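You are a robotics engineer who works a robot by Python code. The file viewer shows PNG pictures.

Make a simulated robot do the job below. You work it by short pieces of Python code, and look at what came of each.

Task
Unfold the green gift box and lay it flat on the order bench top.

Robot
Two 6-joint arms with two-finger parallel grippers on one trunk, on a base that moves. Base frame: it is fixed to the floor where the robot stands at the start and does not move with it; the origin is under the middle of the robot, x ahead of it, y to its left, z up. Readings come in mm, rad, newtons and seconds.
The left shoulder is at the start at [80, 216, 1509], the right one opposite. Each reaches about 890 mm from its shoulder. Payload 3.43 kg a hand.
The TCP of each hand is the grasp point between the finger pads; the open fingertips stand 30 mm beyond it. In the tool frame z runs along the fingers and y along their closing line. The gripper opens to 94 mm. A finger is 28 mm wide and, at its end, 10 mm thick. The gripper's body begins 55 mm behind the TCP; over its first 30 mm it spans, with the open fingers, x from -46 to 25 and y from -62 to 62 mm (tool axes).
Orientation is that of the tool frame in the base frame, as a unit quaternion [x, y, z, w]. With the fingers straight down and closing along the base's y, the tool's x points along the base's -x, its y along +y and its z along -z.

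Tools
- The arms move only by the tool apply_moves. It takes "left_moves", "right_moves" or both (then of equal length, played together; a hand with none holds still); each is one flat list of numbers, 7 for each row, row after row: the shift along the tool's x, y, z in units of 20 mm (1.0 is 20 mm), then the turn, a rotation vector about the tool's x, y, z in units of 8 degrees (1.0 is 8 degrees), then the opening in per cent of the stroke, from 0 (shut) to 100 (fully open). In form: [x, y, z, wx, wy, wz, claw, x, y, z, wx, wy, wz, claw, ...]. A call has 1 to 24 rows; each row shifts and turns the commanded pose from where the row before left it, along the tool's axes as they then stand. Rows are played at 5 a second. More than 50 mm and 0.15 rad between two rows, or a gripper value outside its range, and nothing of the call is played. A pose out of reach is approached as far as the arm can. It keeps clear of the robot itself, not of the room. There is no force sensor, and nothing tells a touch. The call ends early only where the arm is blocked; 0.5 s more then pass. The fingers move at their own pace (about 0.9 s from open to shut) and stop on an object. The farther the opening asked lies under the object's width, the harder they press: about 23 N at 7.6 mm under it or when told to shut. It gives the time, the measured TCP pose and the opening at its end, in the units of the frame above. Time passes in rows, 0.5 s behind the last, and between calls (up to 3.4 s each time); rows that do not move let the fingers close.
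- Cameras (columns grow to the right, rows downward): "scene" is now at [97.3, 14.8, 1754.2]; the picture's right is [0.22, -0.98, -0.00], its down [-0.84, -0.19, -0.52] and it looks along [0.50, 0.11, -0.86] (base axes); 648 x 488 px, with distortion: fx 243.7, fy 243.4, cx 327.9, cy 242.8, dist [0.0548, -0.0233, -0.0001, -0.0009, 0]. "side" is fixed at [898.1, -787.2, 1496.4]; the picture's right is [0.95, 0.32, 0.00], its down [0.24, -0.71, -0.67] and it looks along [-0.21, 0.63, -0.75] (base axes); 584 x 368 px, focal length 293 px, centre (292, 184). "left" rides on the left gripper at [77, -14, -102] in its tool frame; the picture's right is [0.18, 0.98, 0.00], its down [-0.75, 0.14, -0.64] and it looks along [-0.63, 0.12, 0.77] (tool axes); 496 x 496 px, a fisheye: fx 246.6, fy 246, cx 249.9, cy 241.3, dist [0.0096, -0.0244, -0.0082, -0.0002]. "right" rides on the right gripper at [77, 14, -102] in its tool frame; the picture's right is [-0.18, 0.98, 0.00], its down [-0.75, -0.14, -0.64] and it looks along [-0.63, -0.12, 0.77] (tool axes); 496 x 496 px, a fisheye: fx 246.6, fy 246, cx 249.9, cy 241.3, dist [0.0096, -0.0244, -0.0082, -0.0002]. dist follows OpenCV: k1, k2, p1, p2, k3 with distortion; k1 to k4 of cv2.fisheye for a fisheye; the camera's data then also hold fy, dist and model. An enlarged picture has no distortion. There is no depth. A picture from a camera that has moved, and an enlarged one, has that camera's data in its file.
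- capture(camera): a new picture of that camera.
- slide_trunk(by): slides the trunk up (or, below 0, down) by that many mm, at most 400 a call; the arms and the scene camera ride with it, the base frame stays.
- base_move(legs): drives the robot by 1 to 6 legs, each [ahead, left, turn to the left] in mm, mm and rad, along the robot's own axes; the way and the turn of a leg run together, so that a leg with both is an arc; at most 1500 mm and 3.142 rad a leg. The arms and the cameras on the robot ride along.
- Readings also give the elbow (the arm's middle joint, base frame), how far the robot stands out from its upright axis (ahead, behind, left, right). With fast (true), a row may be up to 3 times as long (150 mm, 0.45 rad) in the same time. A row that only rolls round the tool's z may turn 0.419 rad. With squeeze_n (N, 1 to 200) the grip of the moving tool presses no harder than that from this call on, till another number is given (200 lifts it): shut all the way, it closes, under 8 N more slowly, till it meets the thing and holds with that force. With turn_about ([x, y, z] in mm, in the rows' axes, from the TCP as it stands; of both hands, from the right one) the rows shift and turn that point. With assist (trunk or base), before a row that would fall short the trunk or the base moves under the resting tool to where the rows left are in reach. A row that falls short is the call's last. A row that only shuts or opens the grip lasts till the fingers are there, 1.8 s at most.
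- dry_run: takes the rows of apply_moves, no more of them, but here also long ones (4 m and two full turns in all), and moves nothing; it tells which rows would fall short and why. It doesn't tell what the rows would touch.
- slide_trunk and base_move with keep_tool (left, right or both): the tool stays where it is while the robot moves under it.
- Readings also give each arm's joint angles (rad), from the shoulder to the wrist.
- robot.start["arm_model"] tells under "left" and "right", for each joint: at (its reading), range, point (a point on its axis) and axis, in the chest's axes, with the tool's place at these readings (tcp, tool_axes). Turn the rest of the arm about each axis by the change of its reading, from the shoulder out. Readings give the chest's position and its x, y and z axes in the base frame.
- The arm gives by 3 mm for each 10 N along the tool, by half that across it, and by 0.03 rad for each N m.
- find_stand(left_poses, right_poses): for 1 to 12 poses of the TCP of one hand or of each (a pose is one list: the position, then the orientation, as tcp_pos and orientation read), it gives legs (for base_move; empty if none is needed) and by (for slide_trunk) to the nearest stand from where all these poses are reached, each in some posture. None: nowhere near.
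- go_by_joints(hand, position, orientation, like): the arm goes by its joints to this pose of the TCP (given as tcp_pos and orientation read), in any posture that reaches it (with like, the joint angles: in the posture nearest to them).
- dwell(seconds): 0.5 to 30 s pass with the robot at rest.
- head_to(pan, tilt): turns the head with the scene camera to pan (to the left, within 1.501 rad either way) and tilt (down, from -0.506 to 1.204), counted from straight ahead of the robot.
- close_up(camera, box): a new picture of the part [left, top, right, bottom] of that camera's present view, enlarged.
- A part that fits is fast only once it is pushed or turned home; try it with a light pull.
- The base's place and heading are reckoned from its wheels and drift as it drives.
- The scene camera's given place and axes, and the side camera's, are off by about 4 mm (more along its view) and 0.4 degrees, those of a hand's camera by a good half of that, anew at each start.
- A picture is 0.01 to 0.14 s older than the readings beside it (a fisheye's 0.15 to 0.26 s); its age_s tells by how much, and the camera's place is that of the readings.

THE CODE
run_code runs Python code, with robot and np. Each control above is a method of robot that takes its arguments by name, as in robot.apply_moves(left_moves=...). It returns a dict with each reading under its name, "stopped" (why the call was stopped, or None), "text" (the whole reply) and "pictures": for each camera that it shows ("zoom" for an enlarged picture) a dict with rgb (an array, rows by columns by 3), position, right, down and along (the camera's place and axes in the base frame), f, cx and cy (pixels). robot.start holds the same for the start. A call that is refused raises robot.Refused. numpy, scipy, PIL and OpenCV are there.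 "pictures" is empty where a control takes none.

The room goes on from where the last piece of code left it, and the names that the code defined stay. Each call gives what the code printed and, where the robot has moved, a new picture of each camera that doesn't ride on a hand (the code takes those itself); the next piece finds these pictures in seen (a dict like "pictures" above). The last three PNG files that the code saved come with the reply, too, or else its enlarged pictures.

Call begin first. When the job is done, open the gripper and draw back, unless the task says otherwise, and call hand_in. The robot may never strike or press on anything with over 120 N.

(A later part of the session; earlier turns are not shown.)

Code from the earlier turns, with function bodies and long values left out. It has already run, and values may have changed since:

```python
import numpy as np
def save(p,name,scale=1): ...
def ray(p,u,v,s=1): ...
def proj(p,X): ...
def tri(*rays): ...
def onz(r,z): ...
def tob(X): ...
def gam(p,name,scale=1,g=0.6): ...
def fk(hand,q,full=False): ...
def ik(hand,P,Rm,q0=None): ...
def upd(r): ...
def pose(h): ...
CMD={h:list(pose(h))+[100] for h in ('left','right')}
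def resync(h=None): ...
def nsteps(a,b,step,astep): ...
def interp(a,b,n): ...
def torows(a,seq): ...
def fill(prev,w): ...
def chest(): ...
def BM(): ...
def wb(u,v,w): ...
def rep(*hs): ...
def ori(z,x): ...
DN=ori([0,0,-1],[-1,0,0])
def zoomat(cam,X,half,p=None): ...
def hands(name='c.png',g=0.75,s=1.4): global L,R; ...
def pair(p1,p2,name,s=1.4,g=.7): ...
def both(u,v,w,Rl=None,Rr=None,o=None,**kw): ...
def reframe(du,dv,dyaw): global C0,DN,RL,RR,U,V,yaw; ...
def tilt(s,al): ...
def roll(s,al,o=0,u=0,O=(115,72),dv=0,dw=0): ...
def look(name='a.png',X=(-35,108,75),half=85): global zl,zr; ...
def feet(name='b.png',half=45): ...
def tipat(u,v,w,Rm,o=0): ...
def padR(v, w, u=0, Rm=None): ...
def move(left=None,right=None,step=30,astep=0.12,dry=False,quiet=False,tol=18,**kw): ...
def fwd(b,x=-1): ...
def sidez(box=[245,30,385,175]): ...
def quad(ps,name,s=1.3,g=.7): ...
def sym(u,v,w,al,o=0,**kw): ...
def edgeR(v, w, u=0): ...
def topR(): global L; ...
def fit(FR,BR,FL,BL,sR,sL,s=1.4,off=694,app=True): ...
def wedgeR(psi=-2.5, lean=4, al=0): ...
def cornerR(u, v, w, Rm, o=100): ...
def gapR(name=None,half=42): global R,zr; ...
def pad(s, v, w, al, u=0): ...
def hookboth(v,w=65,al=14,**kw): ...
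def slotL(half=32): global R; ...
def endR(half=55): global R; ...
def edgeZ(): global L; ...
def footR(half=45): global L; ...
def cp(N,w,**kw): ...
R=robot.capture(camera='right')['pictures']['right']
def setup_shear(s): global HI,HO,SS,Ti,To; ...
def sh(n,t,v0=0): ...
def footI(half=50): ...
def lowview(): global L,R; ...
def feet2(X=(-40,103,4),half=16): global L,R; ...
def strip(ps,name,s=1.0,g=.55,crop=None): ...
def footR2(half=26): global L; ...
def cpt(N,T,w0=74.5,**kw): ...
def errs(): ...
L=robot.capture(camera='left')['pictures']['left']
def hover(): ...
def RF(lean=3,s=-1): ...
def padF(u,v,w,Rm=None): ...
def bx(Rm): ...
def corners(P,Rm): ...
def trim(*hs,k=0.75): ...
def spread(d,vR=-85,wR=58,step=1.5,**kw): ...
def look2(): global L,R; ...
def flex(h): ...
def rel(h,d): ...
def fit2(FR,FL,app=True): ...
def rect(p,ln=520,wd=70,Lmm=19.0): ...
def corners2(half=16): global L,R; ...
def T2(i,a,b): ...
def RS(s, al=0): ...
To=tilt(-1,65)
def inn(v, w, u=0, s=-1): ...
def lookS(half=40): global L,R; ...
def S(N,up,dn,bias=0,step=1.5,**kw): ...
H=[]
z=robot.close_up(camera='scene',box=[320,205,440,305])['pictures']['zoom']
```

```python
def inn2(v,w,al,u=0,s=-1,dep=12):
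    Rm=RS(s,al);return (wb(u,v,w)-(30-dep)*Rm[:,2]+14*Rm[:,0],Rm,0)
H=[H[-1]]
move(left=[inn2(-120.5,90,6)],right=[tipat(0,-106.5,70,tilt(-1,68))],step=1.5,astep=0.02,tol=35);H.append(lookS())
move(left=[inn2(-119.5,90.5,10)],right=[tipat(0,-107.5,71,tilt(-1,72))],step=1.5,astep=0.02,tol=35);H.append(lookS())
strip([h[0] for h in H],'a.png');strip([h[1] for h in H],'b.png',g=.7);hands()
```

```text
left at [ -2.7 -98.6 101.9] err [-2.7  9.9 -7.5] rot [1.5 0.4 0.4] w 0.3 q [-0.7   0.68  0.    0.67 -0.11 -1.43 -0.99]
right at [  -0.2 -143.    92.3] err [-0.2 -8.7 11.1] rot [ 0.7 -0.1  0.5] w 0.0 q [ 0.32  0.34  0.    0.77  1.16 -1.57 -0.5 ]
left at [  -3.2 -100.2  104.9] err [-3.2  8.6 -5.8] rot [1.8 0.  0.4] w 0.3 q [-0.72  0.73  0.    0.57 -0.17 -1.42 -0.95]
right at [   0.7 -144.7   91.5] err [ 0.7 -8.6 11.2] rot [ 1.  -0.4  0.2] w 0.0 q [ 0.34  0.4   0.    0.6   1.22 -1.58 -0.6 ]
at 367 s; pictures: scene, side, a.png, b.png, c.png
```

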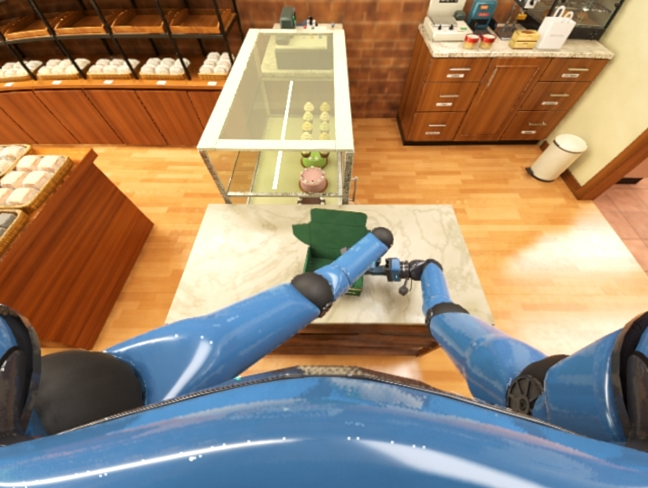

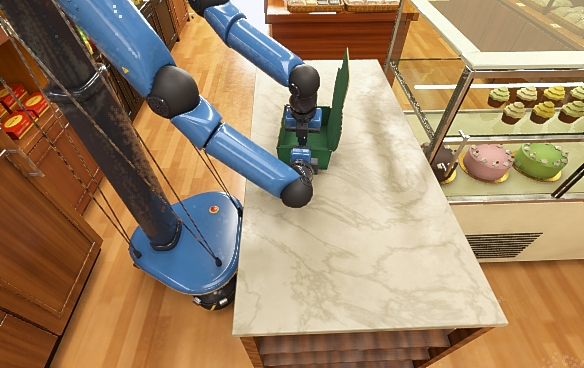

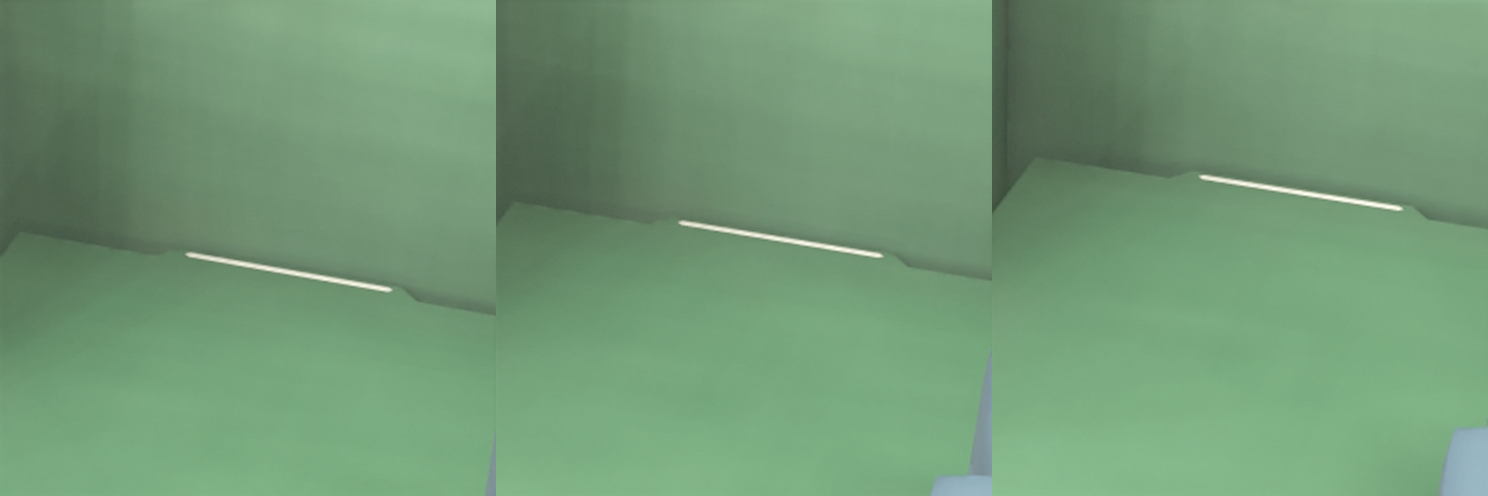

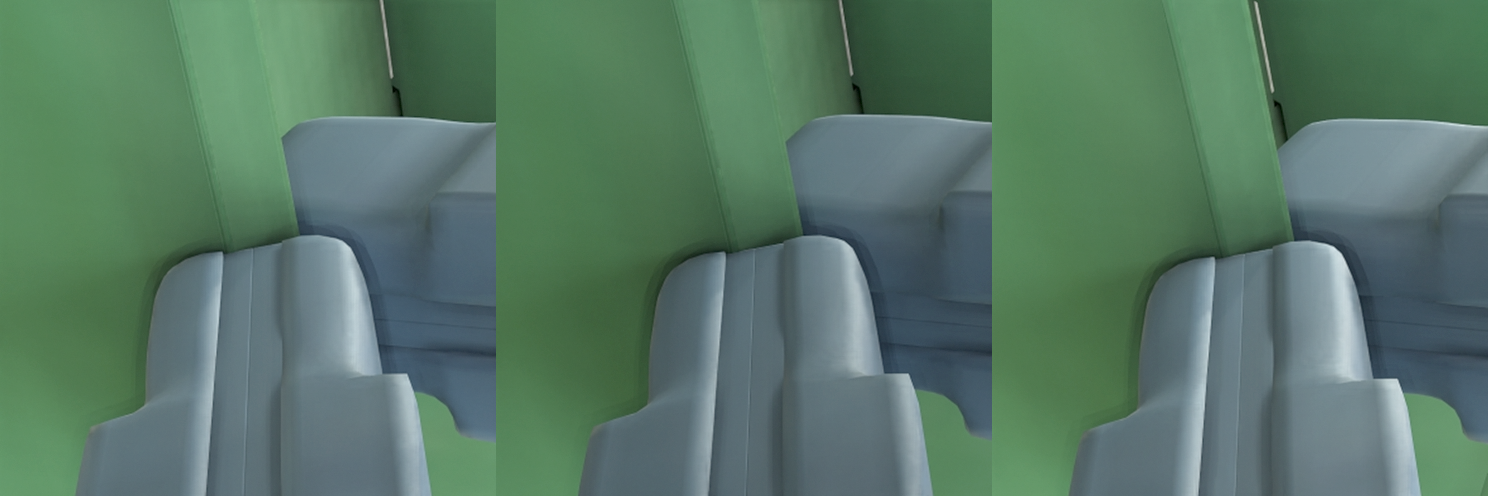

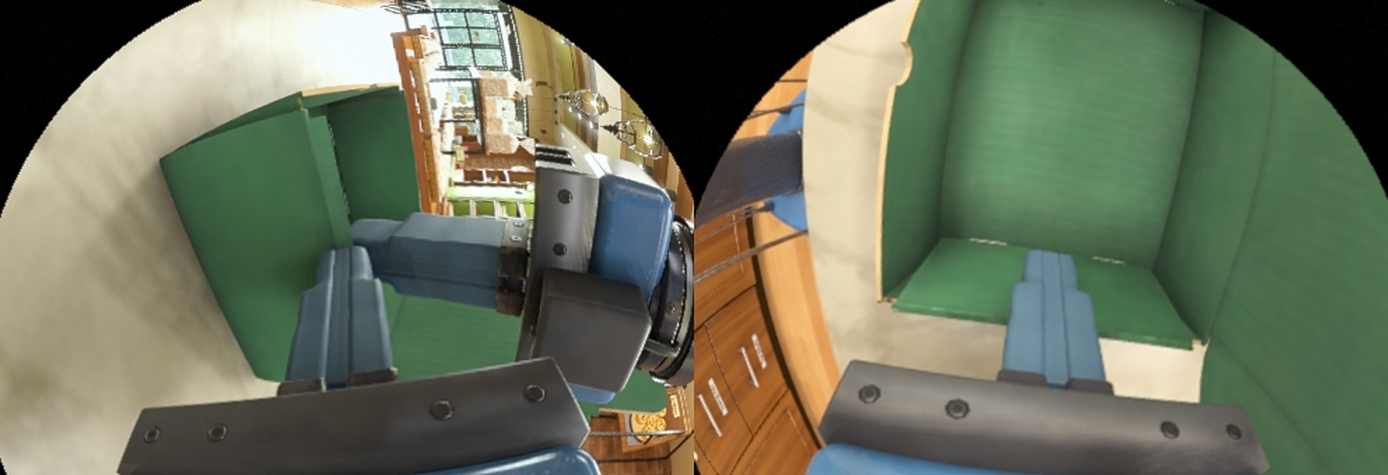

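```python
def unload(k=1.0,extra={}):
    ws={}
    for h in ('left','right'):
        P,Rm,o=CMD[h];ws[h]=[(P+k*(pose(h)[0]-P)+BM()@np.array(extra.get(h,(0,0,0)),float),Rm,o)]
    move(**ws,step=2.5,tol=35)
unload(1.0,{'left':(0,3,1),'right':(0,-3,1)})
move(left=[rel('left',(0,3,30))],right=[rel('right',(0,-15,15))],step=10)
a_,b_=lookS(70);hands()
move(left=[(wb(-20,40,140),RS(-1,0),0),(wb(-15,115,135),DN,50)],right=[tipat(-5,-165,105,tilt(-1,45)),(wb(-15,-140,135),DN,50)],quiet=True)
hover()
```

```text
left at [ -3.6 -98.1 102.9] err [-0.4 -0.9 -3. ] rot [ 0.  -0.4  0.2] w 0.3 q [-0.71  0.68  0.    0.67 -0.15 -1.44 -0.97]
right at [ 1.000e-01 -1.465e+02  9.190e+01] err [-0.6  1.2 -0.6] rot [0.2 0.2 0.4] w 0.0 q [ 0.34  0.37  0.    0.68  1.2  -1.59 -0.55]
left at [ -3.1 -95.4 134. ] err [ 0.1 -1.2 -1.9] rot [ 0.  -0.4  0.2] w 0.3 q [-0.71  0.63  0.    0.86 -0.15 -1.58 -0.99]
right at [ 1.000e-01 -1.609e+02  1.057e+02] err [-0.6  1.8 -1.8] rot [0.2 0.2 0.3] w 0.0 q [ 0.38  0.34  0.    0.79  1.18 -1.64 -0.49]
left at [-15.4 115.  130.5] err [-0.4  0.  -4.5] rot [-0.1  0.1 -0.1] w 46.7 q [-0.26  0.3   0.    1.4   0.   -1.7   0.12]
right at [ -14.3 -113.3  135.4] err [0.7 1.7 0.4] rot [ 0.2 -0.1  0.2] w 47.1 q [-0.21  0.19  0.    1.57  0.   -1.75  0.34]
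at 375 s; pictures: scene, side, c.png, a.png
```

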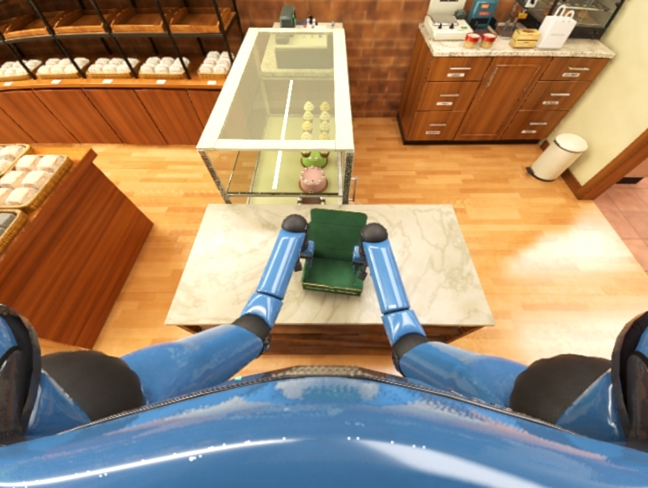

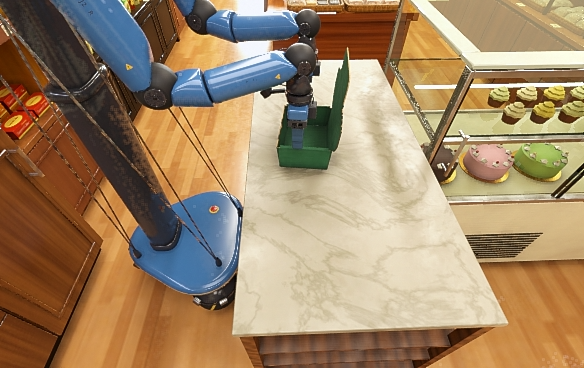

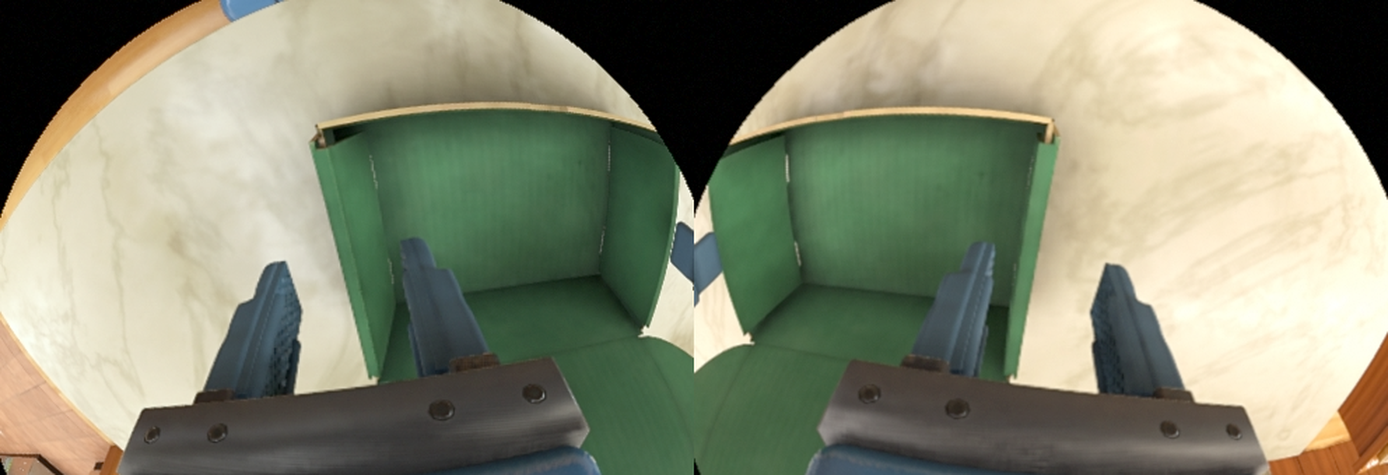

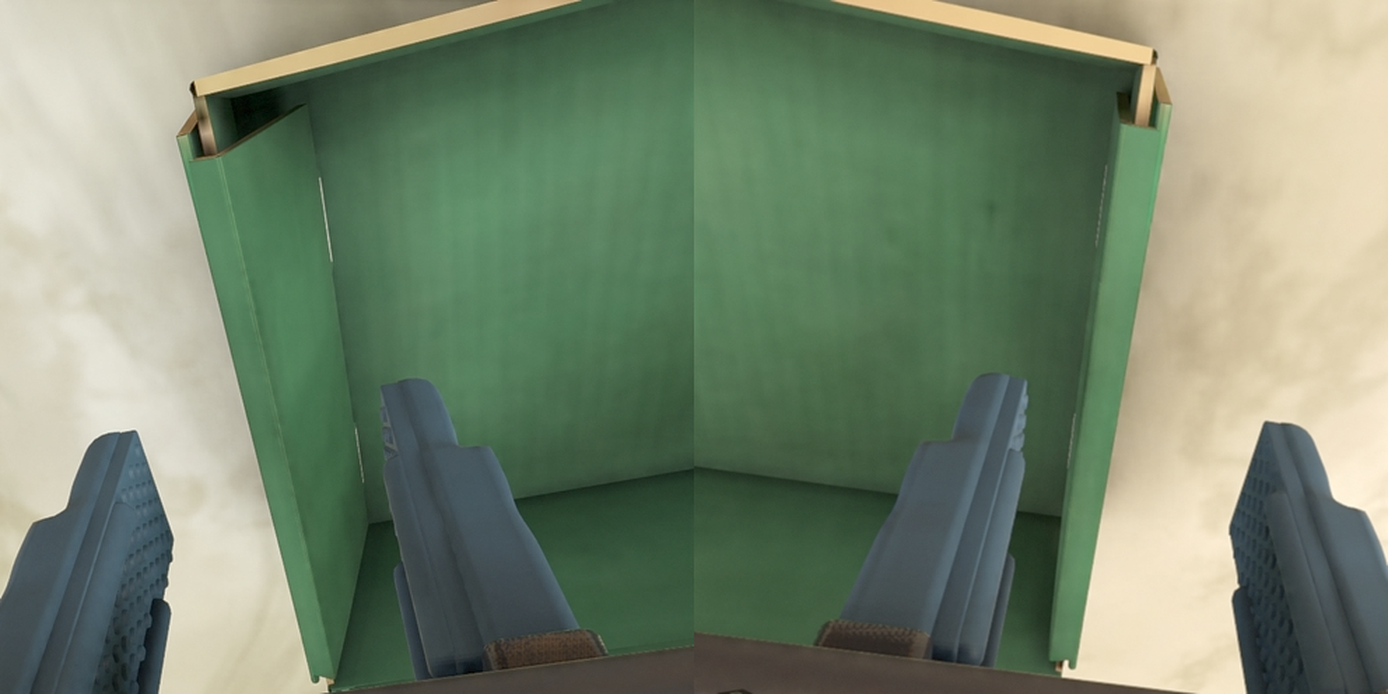

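```python
trim('left','right')
fit2((177,137),(1172,103));reframe(1.0,0.3,0)
Ti=RS(1,2);To=tilt(1,65)
def innL(v,w,al=2,u=0,dep=0):
    Rm=RS(1,al);return (wb(u,v,w)-(30-dep)*Rm[:,2]+14*Rm[:,0],Rm,0)
move(right=[(wb(-20,-100,135),DN,0),(wb(-20,-40,135),Ti,0),innL(85,102)],left=[(wb(-20,135,135),DN,0),tipat(-5,165,105,tilt(1,45)),tipat(0,150,92,To)])
trim('left','right')
move(right=[innL(100,62)],left=[tipat(0,122,82,To)],step=10)
def lookSL(half=40):
    global L,R
    L=robot.capture(camera='left')['pictures']['left'];R=robot.capture(camera='right')['pictures']['right']
    return zoomat('right',wb(-41,105,4),22,R),zoomat('left',wb(-12,112,78),half,L)
a_,b_=lookSL();pair(b_,a_,'a.png',1.4,.6);hands()
```

```text
[ -73.7 -120.4   79. ] [-76.6 111.2  79. ] 0.7173967074086648
left 19 rows; worst 7.7 at 18 [ -0.  177.2 104.7] [ 0.24  0.71  0.    0.22  1.   -1.55 -0.73] qend [ 0.24  0.71  0.    0.22  1.   -1.55 -0.73] maxjump 0.26
Traceback (most recent call last):
  File "code99", line 7, in <module>
    move(right=[(wb(-20,-100,135),DN,0),(wb(-20,-40,135),Ti,0),innL(85,102)],left=[(wb(-20,135,135),DN,0),tipat(-5,165,105,tilt(1,45)),tipat(0,150,92,To)])
    ~~~~^^^^^^^^^^^^^^^^^^^^^^^^^^^^^^^^^^^^^^^^^^^^^^^^^^^^^^^^^^^^^^^^^^^^^^^^^^^^^^^^^^^^^^^^^^^^^^^^^^^^^^^^^^^^^^^^^^^^^^^^^^^^^^^^^^^^^^^^^^^^^^^^^^^
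  File "code31", line 24, in move
    if not ok: raise RuntimeError('out of reach; not moved')
               ^^^^^^^^^^^^^^^^^^^^^^^^^^^^^^^^^^^^^^^^^^^^^
RuntimeError: out of reach; not moved
at 375 s; pictures: none, as the robot has not moved
```

```python
move(left=[(wb(0,125,125),DN,0)],right=[(wb(0,-115,125),DN,0)],quiet=True)
r=upd(robot.slide_trunk(by=-60,keep_tool='both'));print(r['stopped']);rep();resync()
move(right=[(wb(0,-100,130),DN,0),(wb(-5,-40,130),Ti,0),innL(85,102)],left=[(wb(0,140,125),DN,0),tipat(-5,165,105,tilt(1,45)),tipat(0,150,92,To)])
trim('left','right')
move(right=[innL(100,62)],left=[tipat(0,122,82,To)],step=10)
def lookSL(half=40):
    global L,R
    L=robot.capture(camera='left')['pictures']['left'];R=robot.capture(camera='right')['pictures']['right']
    return zoomat('right',wb(-41,105,4),22,R),zoomat('left',wb(-12,112,78),half,L)
a_,b_=lookSL();pair(b_,a_,'a.png',1.4,.6);hands()
```

```text
None
left at [ -1.6 125.5 125.4] err [-1.6  0.5  0.4] rot [-0.  -0.3  0.2] w 0.0 q [-0.24  0.34  0.    1.5   0.   -1.84  0.12]
right at [  -0.6 -114.6  125.2] err [-0.6  0.4  0.2] rot [ 0.3 -0.   0.4] w 0.1 q [-0.18  0.24  0.    1.64  0.   -1.88  0.3 ]
left at [ -0.9 177.6 104.9] err [-0.9  0.5  0.2] rot [ 0.2 -0.1 -0.1] w 0.0 q [ 0.24  0.51  0.    0.8   1.04 -1.78 -0.4 ]
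right at [  1.2  69.5 131.1] err [ 1.2 -2.6 -1.4] rot [-0.1  0.1 -0.5] w 0.1 q [-0.54  0.52  0.    1.24 -0.03 -1.78 -0.91]
left at [  0.7 147.6  94.5] err [ 0.7 -1.6 -0.2] rot [ 0.2 -0.1 -0.1] w 0.0 q [ 0.19  0.48  0.    0.8   1.06 -1.72 -0.4 ]
right at [ 0.6 88.6 91.5] err [ 0.6  1.5 -1. ] rot [-0.1  0.1 -0.5] w 0.1 q [-0.56  0.56  0.    1.06 -0.03 -1.63 -0.87]
at 386 s; pictures: scene, side, a.png, c.png
```

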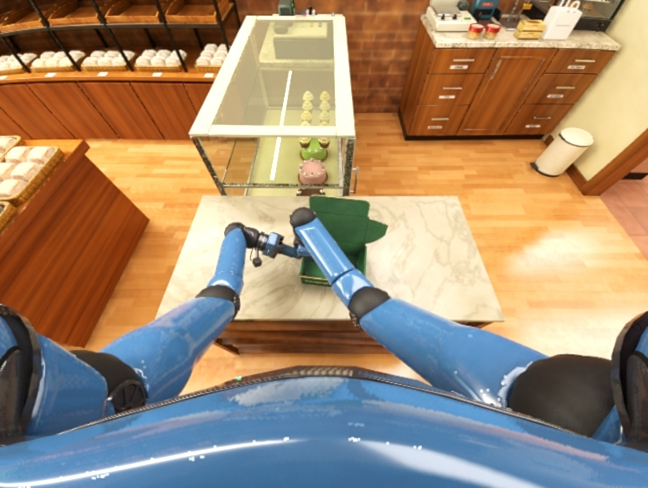

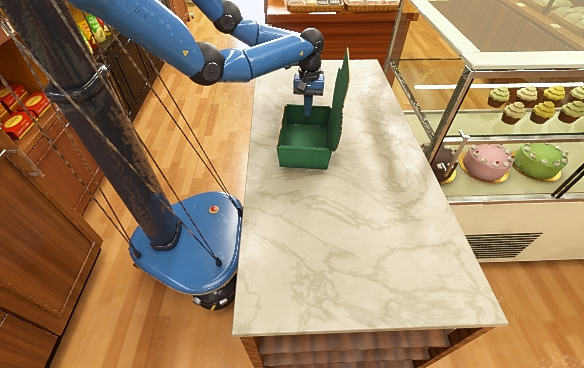

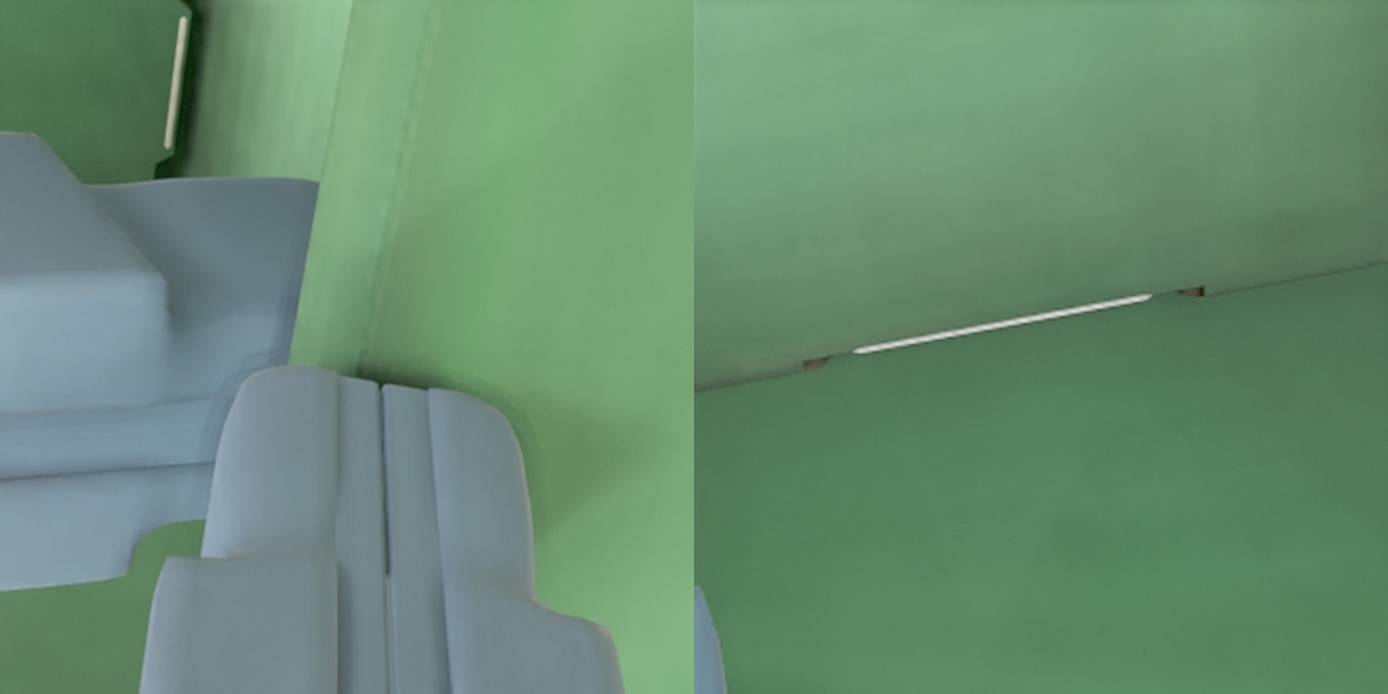

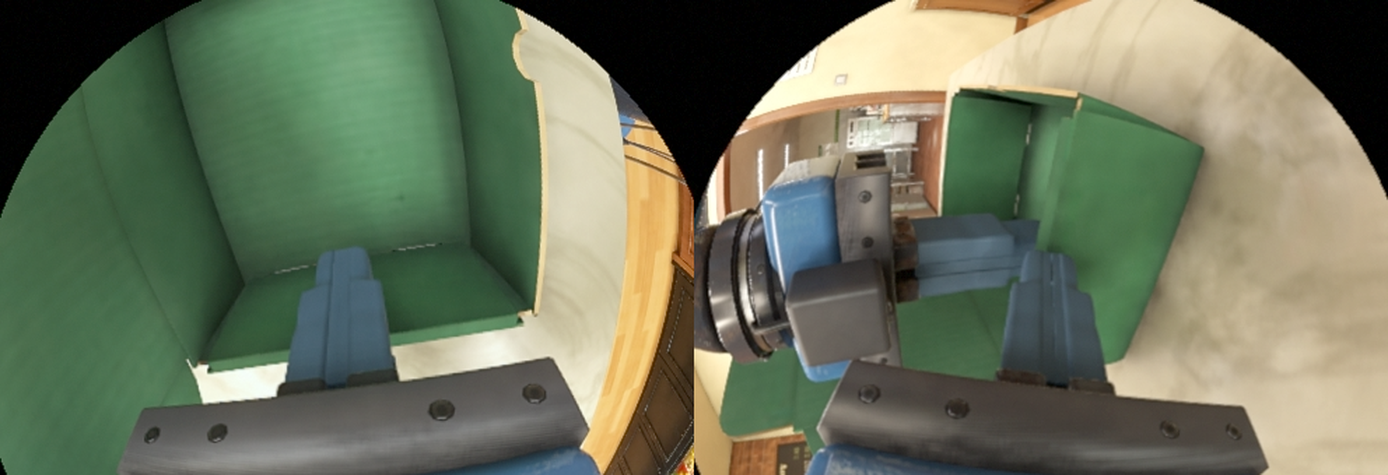

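```python
def SL(N,up,dn,bias=0,step=1.5,**kw):
    move(right=[innL(106.3+0.3*N+bias,60+up)],left=[tipat(0,116.3-0.3*N+bias,82.5-0.3*dn,To)],step=step,tol=35,**kw)
SL(0,0,0,step=2)
SL(15,0,0);SL(25,0,15,quiet=True);SL(36,2,22,1.5)
H=[]
for N,up,dn in [(38,6,34),(40,10,42),(42,14,45)]:
    SL(N,up,dn,2);H.append(lookSL())
strip([h[0] for h in H],'a.png');strip([h[1] for h in H],'b.png',g=.7)
```

```text
left at [  1.1 142.2  94.8] err [ 1.1 -1.3 -0.4] rot [ 0.2 -0.2 -0.1] w 0.0 q [ 0.18  0.48  0.    0.82  1.06 -1.72 -0.38]
right at [ 0.9 94.5 89.9] err [ 0.9  1.1 -0.6] rot [-0.1  0.1 -0.5] w 0.1 q [-0.57  0.57  0.    1.03 -0.03 -1.62 -0.87]
left at [  1.3 142.1  96.1] err [1.3 3.2 0.9] rot [0.5 0.  0.1] w 0.0 q [ 0.18  0.48  0.    0.83  1.06 -1.72 -0.38]
right at [ 0.8 95.2 90.2] err [ 0.8 -2.6 -0.3] rot [-0.3  0.1 -0.6] w 0.1 q [-0.57  0.58  0.    1.01 -0.03 -1.62 -0.86]
left at [  1.1 143.6  94.8] err [1.1 9.4 6.2] rot [ 0.2 -0.1 -0.2] w 0.0 q [ 0.18  0.49  0.    0.79  1.06 -1.71 -0.4 ]
right at [-0.8 95.9 91.3] err [-0.8 -9.8 -1.2] rot [-1.1  0.  -0.8] w 0.1 q [-0.58  0.59  0.    0.98 -0.04 -1.61 -0.85]
left at [  1.2 143.9  94.4] err [1.2 9.8 9.4] rot [-0.1 -0.  -0.5] w 0.0 q [ 0.18  0.5   0.    0.77  1.06 -1.71 -0.41]
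right at [-0.8 96.1 91.5] err [ -0.8 -10.6  -5. ] rot [-1.4 -0.1 -1.1] w 0.1 q [-0.58  0.59  0.    0.98 -0.04 -1.62 -0.85]
left at [  1.4 144.   94.3] err [ 1.4 10.5 11.7] rot [-0.5 -0.1 -0.6] w 0.0 q [ 0.18  0.5   0.    0.76  1.06 -1.71 -0.42]
right at [-0.9 96.5 92.8] err [ -0.9 -10.9  -7.7] rot [-1.7  0.1 -1. ] w 0.1 q [-0.58  0.6   0.    0.99 -0.05 -1.63 -0.85]
left at [  0.9 143.2  93.4] err [ 0.9 10.3 11.7] rot [-0.5 -0.1 -0.6] w 0.0 q [ 0.18  0.51  0.    0.75  1.06 -1.71 -0.42]
right at [-1.8 97.9 97.2] err [ -1.8 -10.1  -7.3] rot [-1.9  0.1 -1. ] w 0.1 q [-0.58  0.6   0.    1.   -0.05 -1.64 -0.85]
at 394 s; pictures: scene, side, a.png, b.png
```

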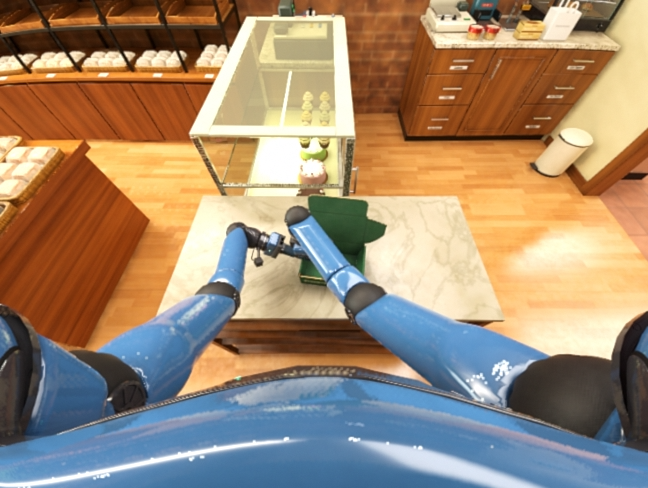

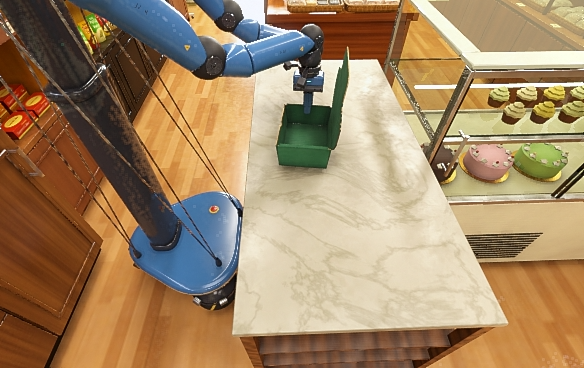

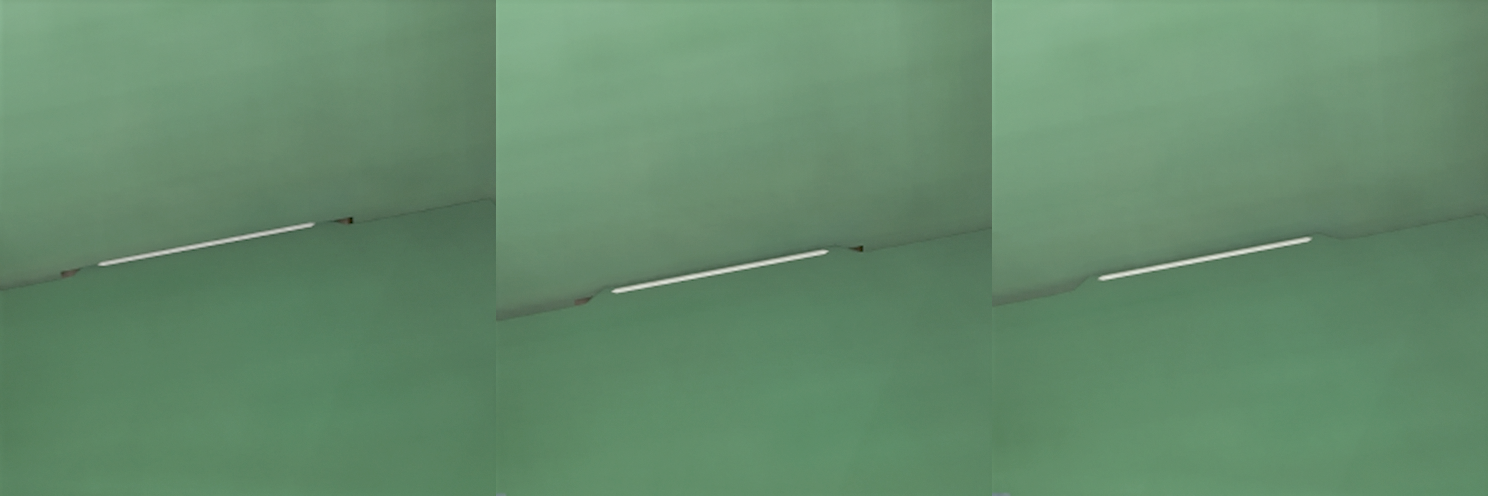

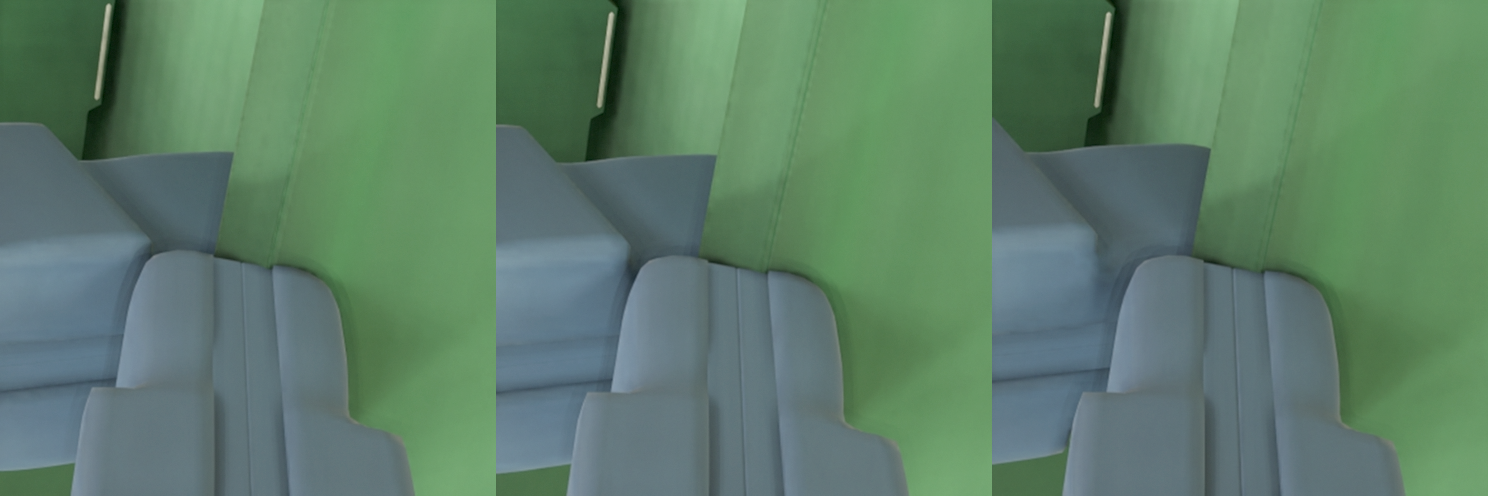

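```python
H=[]
move(right=[innL(120.5,89,6,dep=12)],left=[tipat(0,106.5,70,tilt(1,68))],step=1.5,astep=0.02,tol=35);H.append(lookSL())
move(right=[innL(119.5,90.5,10,dep=12)],left=[tipat(0,107.5,71,tilt(1,72))],step=1.5,astep=0.02,tol=35);H.append(lookSL())
unload(1.0,{'right':(0,-3,1),'left':(0,3,1)})
H.append(lookSL())
move(right=[rel('right',(0,-3,30))],left=[rel('left',(0,15,15))],step=10)
strip([h[0] for h in H],'b.png')
trim('left','right')
move(right=[(wb(-5,-40,130),RS(1,0),0),(wb(0,-115,130),DN,50)],left=[tipat(-5,165,105,tilt(1,45)),(wb(0,135,130),DN,50)],quiet=True)
def hover(u=0,w=130):
    move(left=[(wb(u,115,w),DN,50)],right=[(wb(u,-115,w),DN,50)])
    look('a.png',X=(-10,100,70),half=95)
hover()
```

```text
left at [  1.2 144.2  92. ] err [ 1.2  9.9 10.8] rot [-0.7 -0.2 -0.4] w 0.0 q [ 0.19  0.54  0.    0.65  1.1  -1.71 -0.48]
right at [ -1.9  98.7 102.5] err [-1.9 -9.7 -5.9] rot [-2.1  0.2 -0.6] w 0.1 q [-0.61  0.64  0.    0.94 -0.1  -1.67 -0.83]
left at [  1.  145.6  90.2] err [1.  9.6 9.9] rot [-1.   0.  -0.1] w 0.0 q [ 0.2   0.62  0.    0.45  1.15 -1.7  -0.58]
right at [ -2.  100.2 106.2] err [-2.  -8.6 -4.5] rot [-1.7  0.2 -0.5] w 0.1 q [-0.63  0.68  0.    0.87 -0.14 -1.7  -0.82]
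left at [  2.2 148.8  90.3] err [ 1.2  0.2 -0.9] rot [ 0.   0.1 -0.1] w 0.0 q [ 0.21  0.59  0.    0.53  1.14 -1.72 -0.54]
right at [ -1.7  97.7 107.5] err [0.3 0.5 0.3] rot [-0.   0.1 -0.4] w 0.1 q [-0.62  0.64  0.    0.95 -0.13 -1.71 -0.83]
left at [  2.2 163.3 106.9] err [ 1.1 -0.3  0.7] rot [ 0.   0.1 -0.1] w 0.0 q [ 0.24  0.56  0.    0.63  1.14 -1.77 -0.48]
right at [ -1.7  92.8 137.4] err [ 0.3 -1.4  0.2] rot [-0.1 -0.1 -0.4] w 0.1 q [-0.61  0.63  0.    1.07 -0.13 -1.81 -0.85]
left at [ -0.9 113.7 129.4] err [-0.9 -1.3 -0.6] rot [-0.2  0.3 -0.2] w 47.0 q [-0.26  0.36  0.    1.5   0.   -1.86  0.13]
right at [   0.3 -113.7  128.7] err [ 0.3  1.3 -1.3] rot [-0.1  0.2 -0.3] w 47.1 q [-0.19  0.26  0.    1.65 -0.   -1.91  0.32]
at 405 s; pictures: scene, side, b.png, c.png, a.png
```

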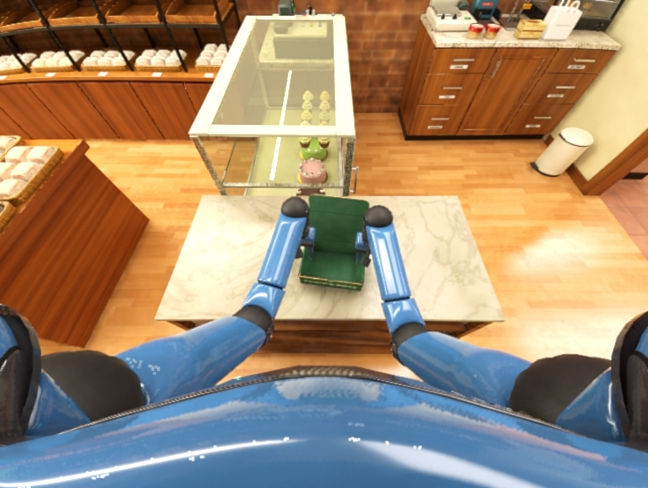

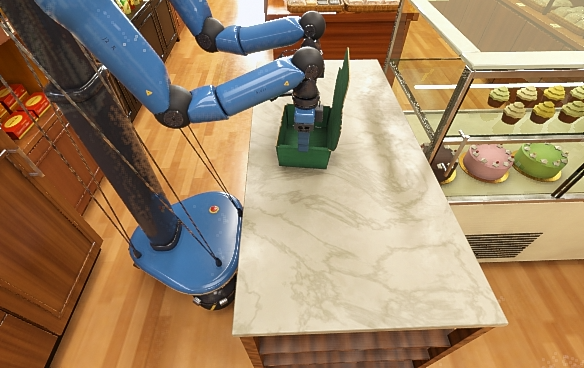

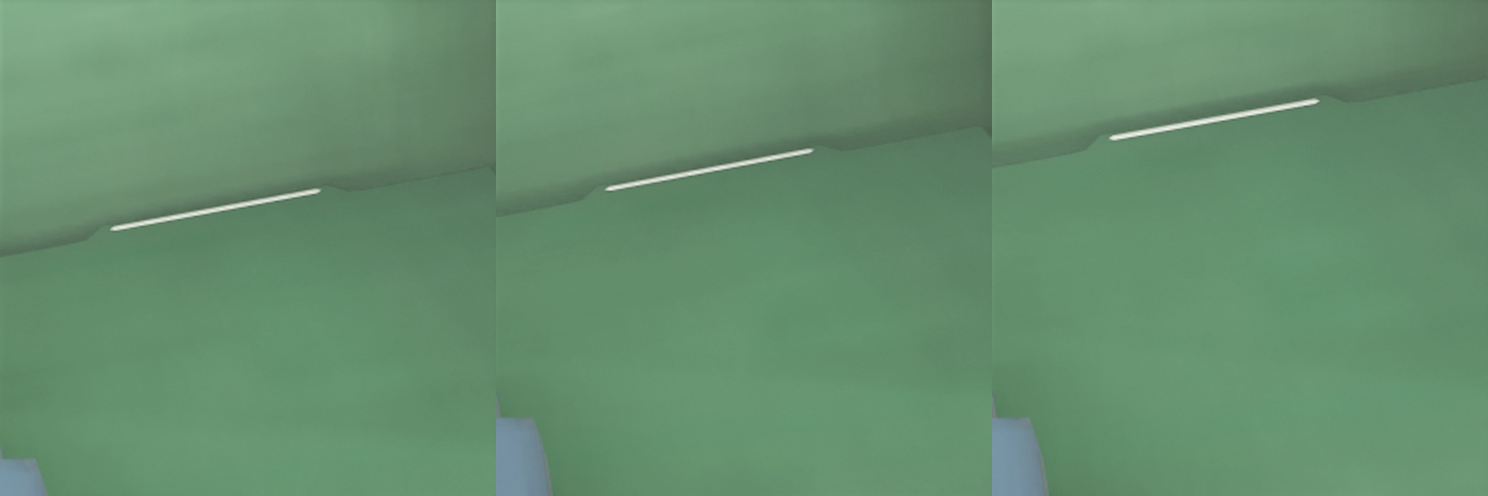

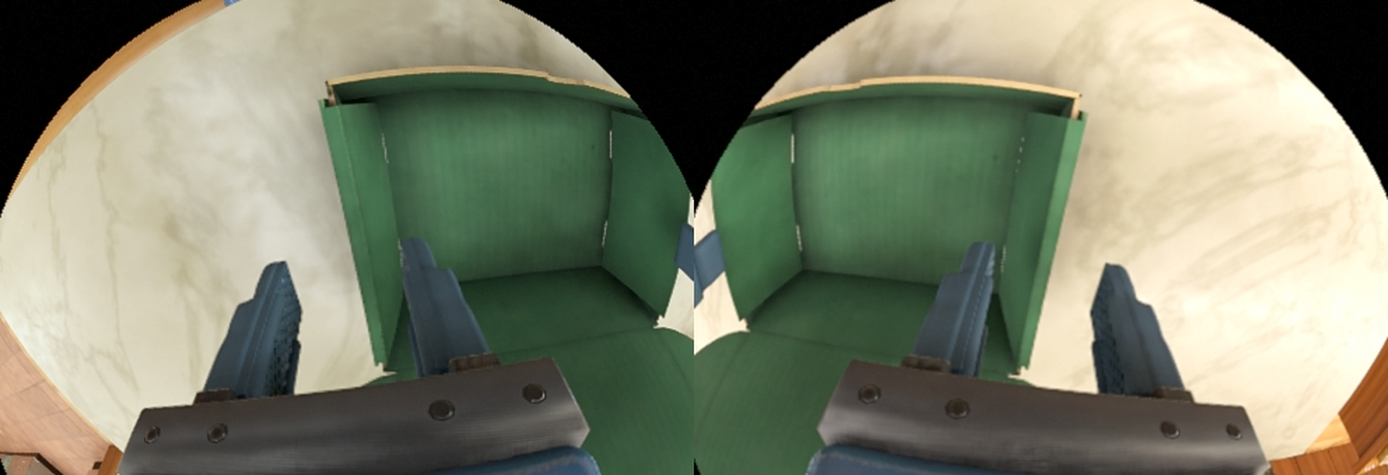

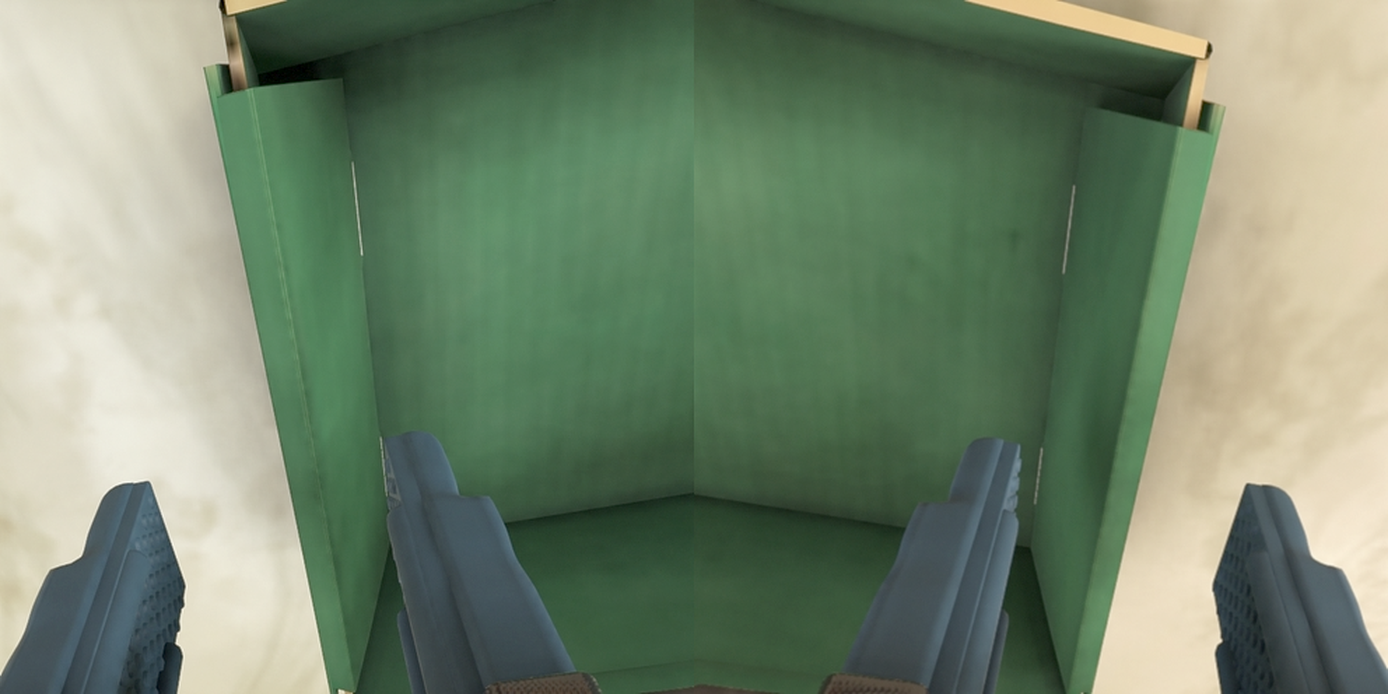

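```python
fit2((204,67),(1225,107),app=True)
trim('left','right')
def cb(s,v,w,al,dep=8,u=0):
    Rm=tilt(s,al);a=np.radians(al);n=BM()@np.array([0,s*np.cos(a),-np.sin(a)])
    return (wb(u,s*v,w)-9.7*n-(30-dep)*Rm[:,2],Rm,0)
def cbb(*pts,**kw): move(left=[cb(1,*p) for p in pts],right=[cb(-1,*p) for p in pts],**kw)
cbb((100,105,35),quiet=True);cbb((102,86,35),step=6)
def lookA(name='a.png',half=70):
    global L,R
    L=robot.capture(camera='left')['pictures']['left'];R=robot.capture(camera='right')['pictures']['right']
    return zoomat('right',wb(-45,-100,75),half,R),zoomat('left',wb(-45,100,75),half,L)
A=[lookA()]
cbb((110,85,35),step=1.5);A.append(lookA())
cbb((114,84,42),step=1.5,astep=0.04);A.append(lookA())
strip([a[0] for a in A],'a.png',g=.7);strip([a[1] for a in A],'b.png',g=.7);hands()
```

```text
[ -79.3 -111.3   79. ] [-74.9 120.2  79. ] -1.0888599547987186
left at [1.000e-01 1.076e+02 1.092e+02] err [ 0.1  0.9 -0.4] rot [-0.1  0.1 -0.2] w 0.0 q [-0.02  0.34  0.    1.34  0.62 -1.73 -0.04]
right at [  -1.1 -106.6  111. ] err [-1.1  0.   1.4] rot [-0.   0.1 -0.4] w 0.0 q [ 0.06  0.15  0.    1.61  0.61 -1.67  0.18]
left at [1.000e-01 1.155e+02 1.084e+02] err [ 0.1  0.8 -0.2] rot [-0.1  0.1 -0.1] w 0.0 q [-0.01  0.35  0.    1.32  0.62 -1.74 -0.05]
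right at [  -1.4 -113.6  109.3] err [-1.4  1.1  0.7] rot [-0.   0.1 -0.4] w 0.0 q [ 0.08  0.15  0.    1.61  0.61 -1.68  0.17]
left at [-1.000e-01  1.207e+02  1.077e+02] err [-0.1 -0.8  0.9] rot [-0.4  0.3 -0. ] w 0.0 q [ 0.04  0.36  0.    1.25  0.74 -1.73 -0.11]
right at [  -2.2 -119.9  107.1] err [-2.2  1.6  0.3] rot [ 0.3 -0.  -0.2] w 0.0 q [ 0.14  0.14  0.    1.56  0.74 -1.66  0.09]
at 411 s; pictures: scene, side, a.png, b.png, c.png
```

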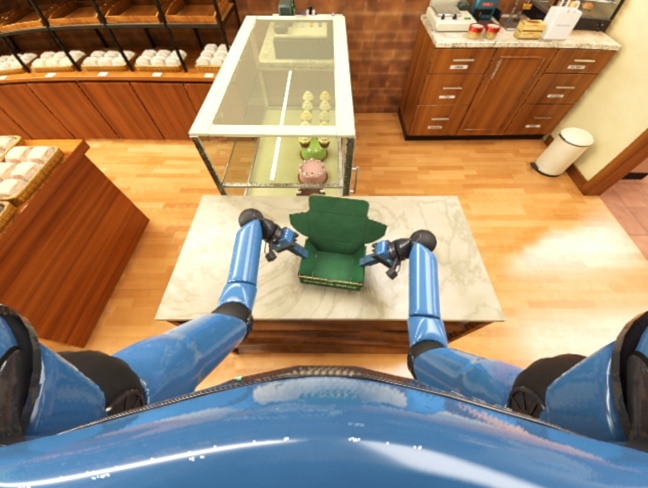

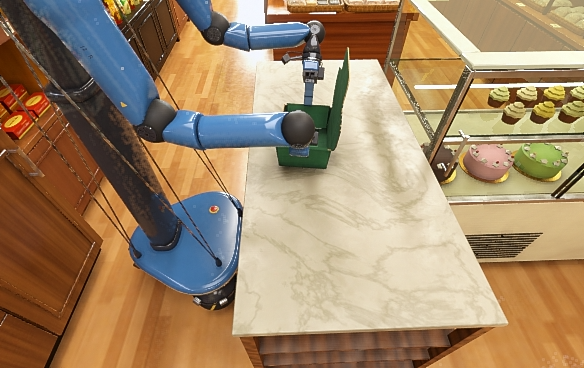

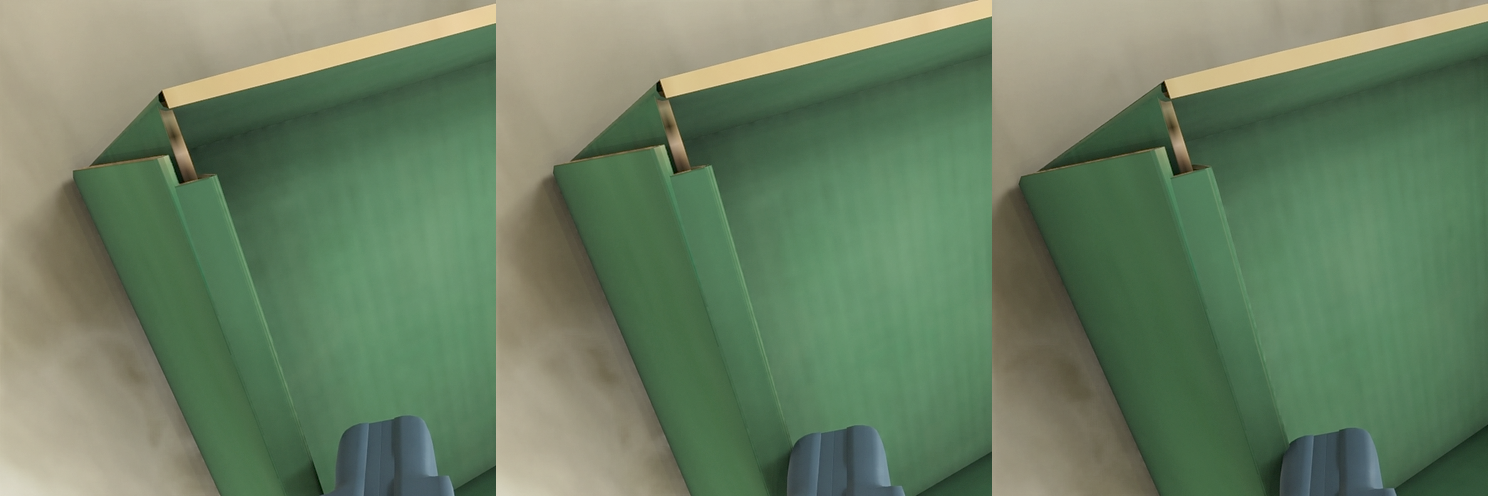

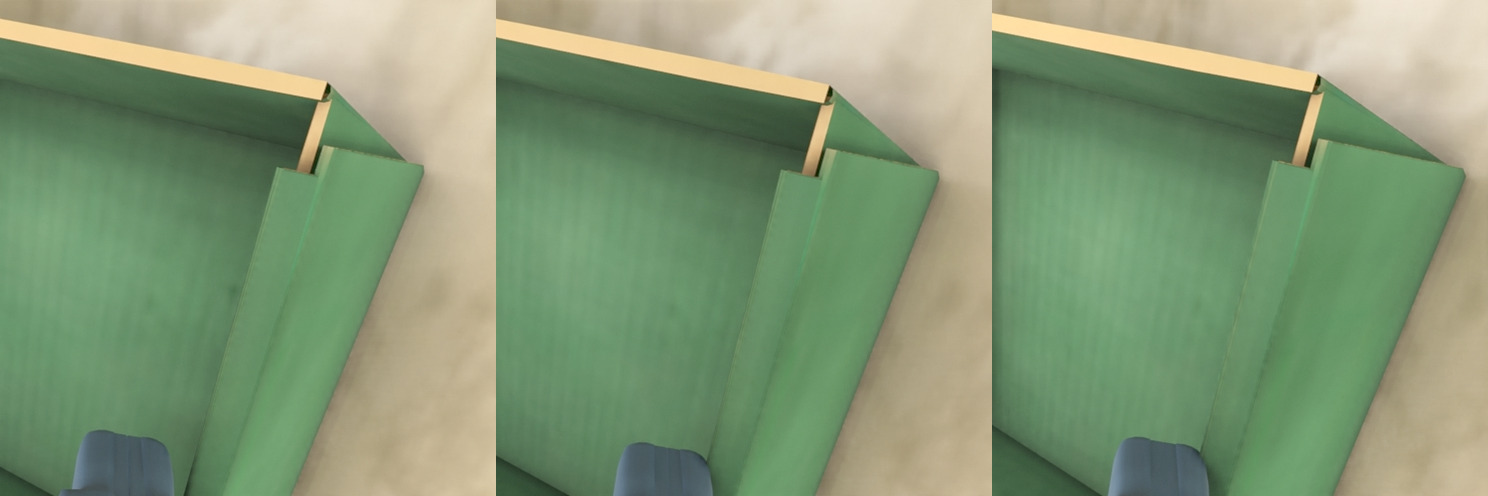

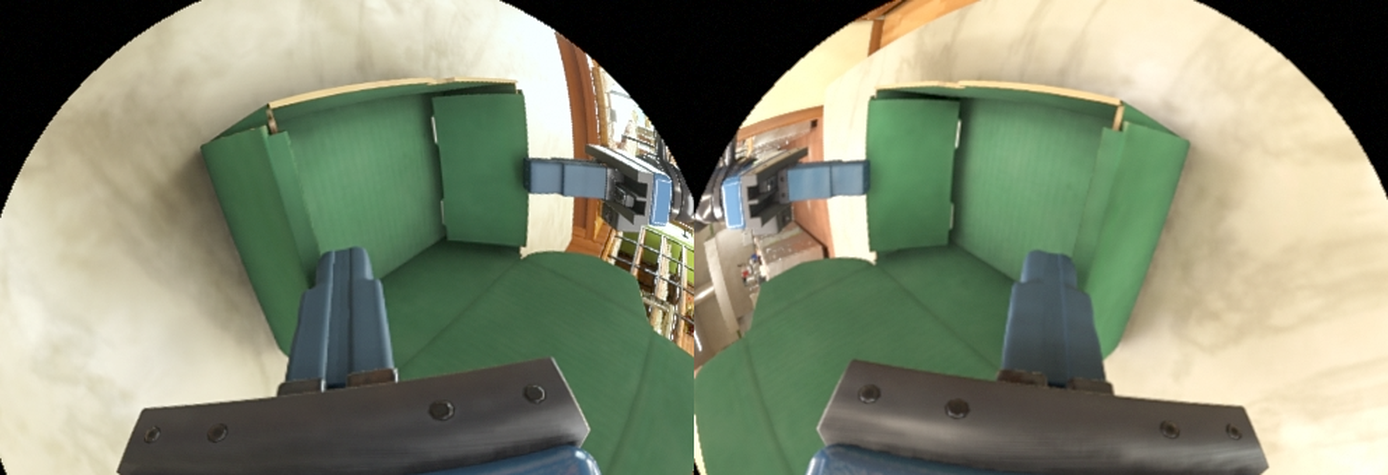

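```python
A=[]
cbb((115.5,82.5,48),step=1.5,astep=0.04);A.append(lookA())
cbb((119,82,56),step=1.5,astep=0.04);A.append(lookA())
strip([a[0] for a in A]+[a[1] for a in A],'a.png',s=.75,g=.7);hands()
gam(sidez([255,85,355,175]),'b.png',1.3,.8)
```

```text
left at [ -0.8 122.8 105.8] err [-0.8 -2.5  1.4] rot [-0.8 -0.  -0.1] w 0.0 q [ 0.08  0.38  0.    1.17  0.84 -1.73 -0.17]
right at [  -1.6 -122.1  106.8] err [-1.6  3.3  2.4] rot [ 0.4 -0.3  0.1] w 0.0 q [ 0.18  0.15  0.    1.5   0.85 -1.65  0.02]
left at [1.000e-01 1.297e+02 1.051e+02] err [ 0.1 -2.1  2.8] rot [-0.8  0.3  0.1] w 0.0 q [ 0.13  0.42  0.    1.03  0.95 -1.73 -0.25]
right at [  -1.1 -127.4  105.6] err [-1.1  4.4  3.3] rot [ 0.7 -0.3 -0. ] w 0.0 q [ 0.24  0.16  0.    1.41  0.99 -1.65 -0.06]
at 413 s; pictures: scene, side, a.png, c.png, b.png
```

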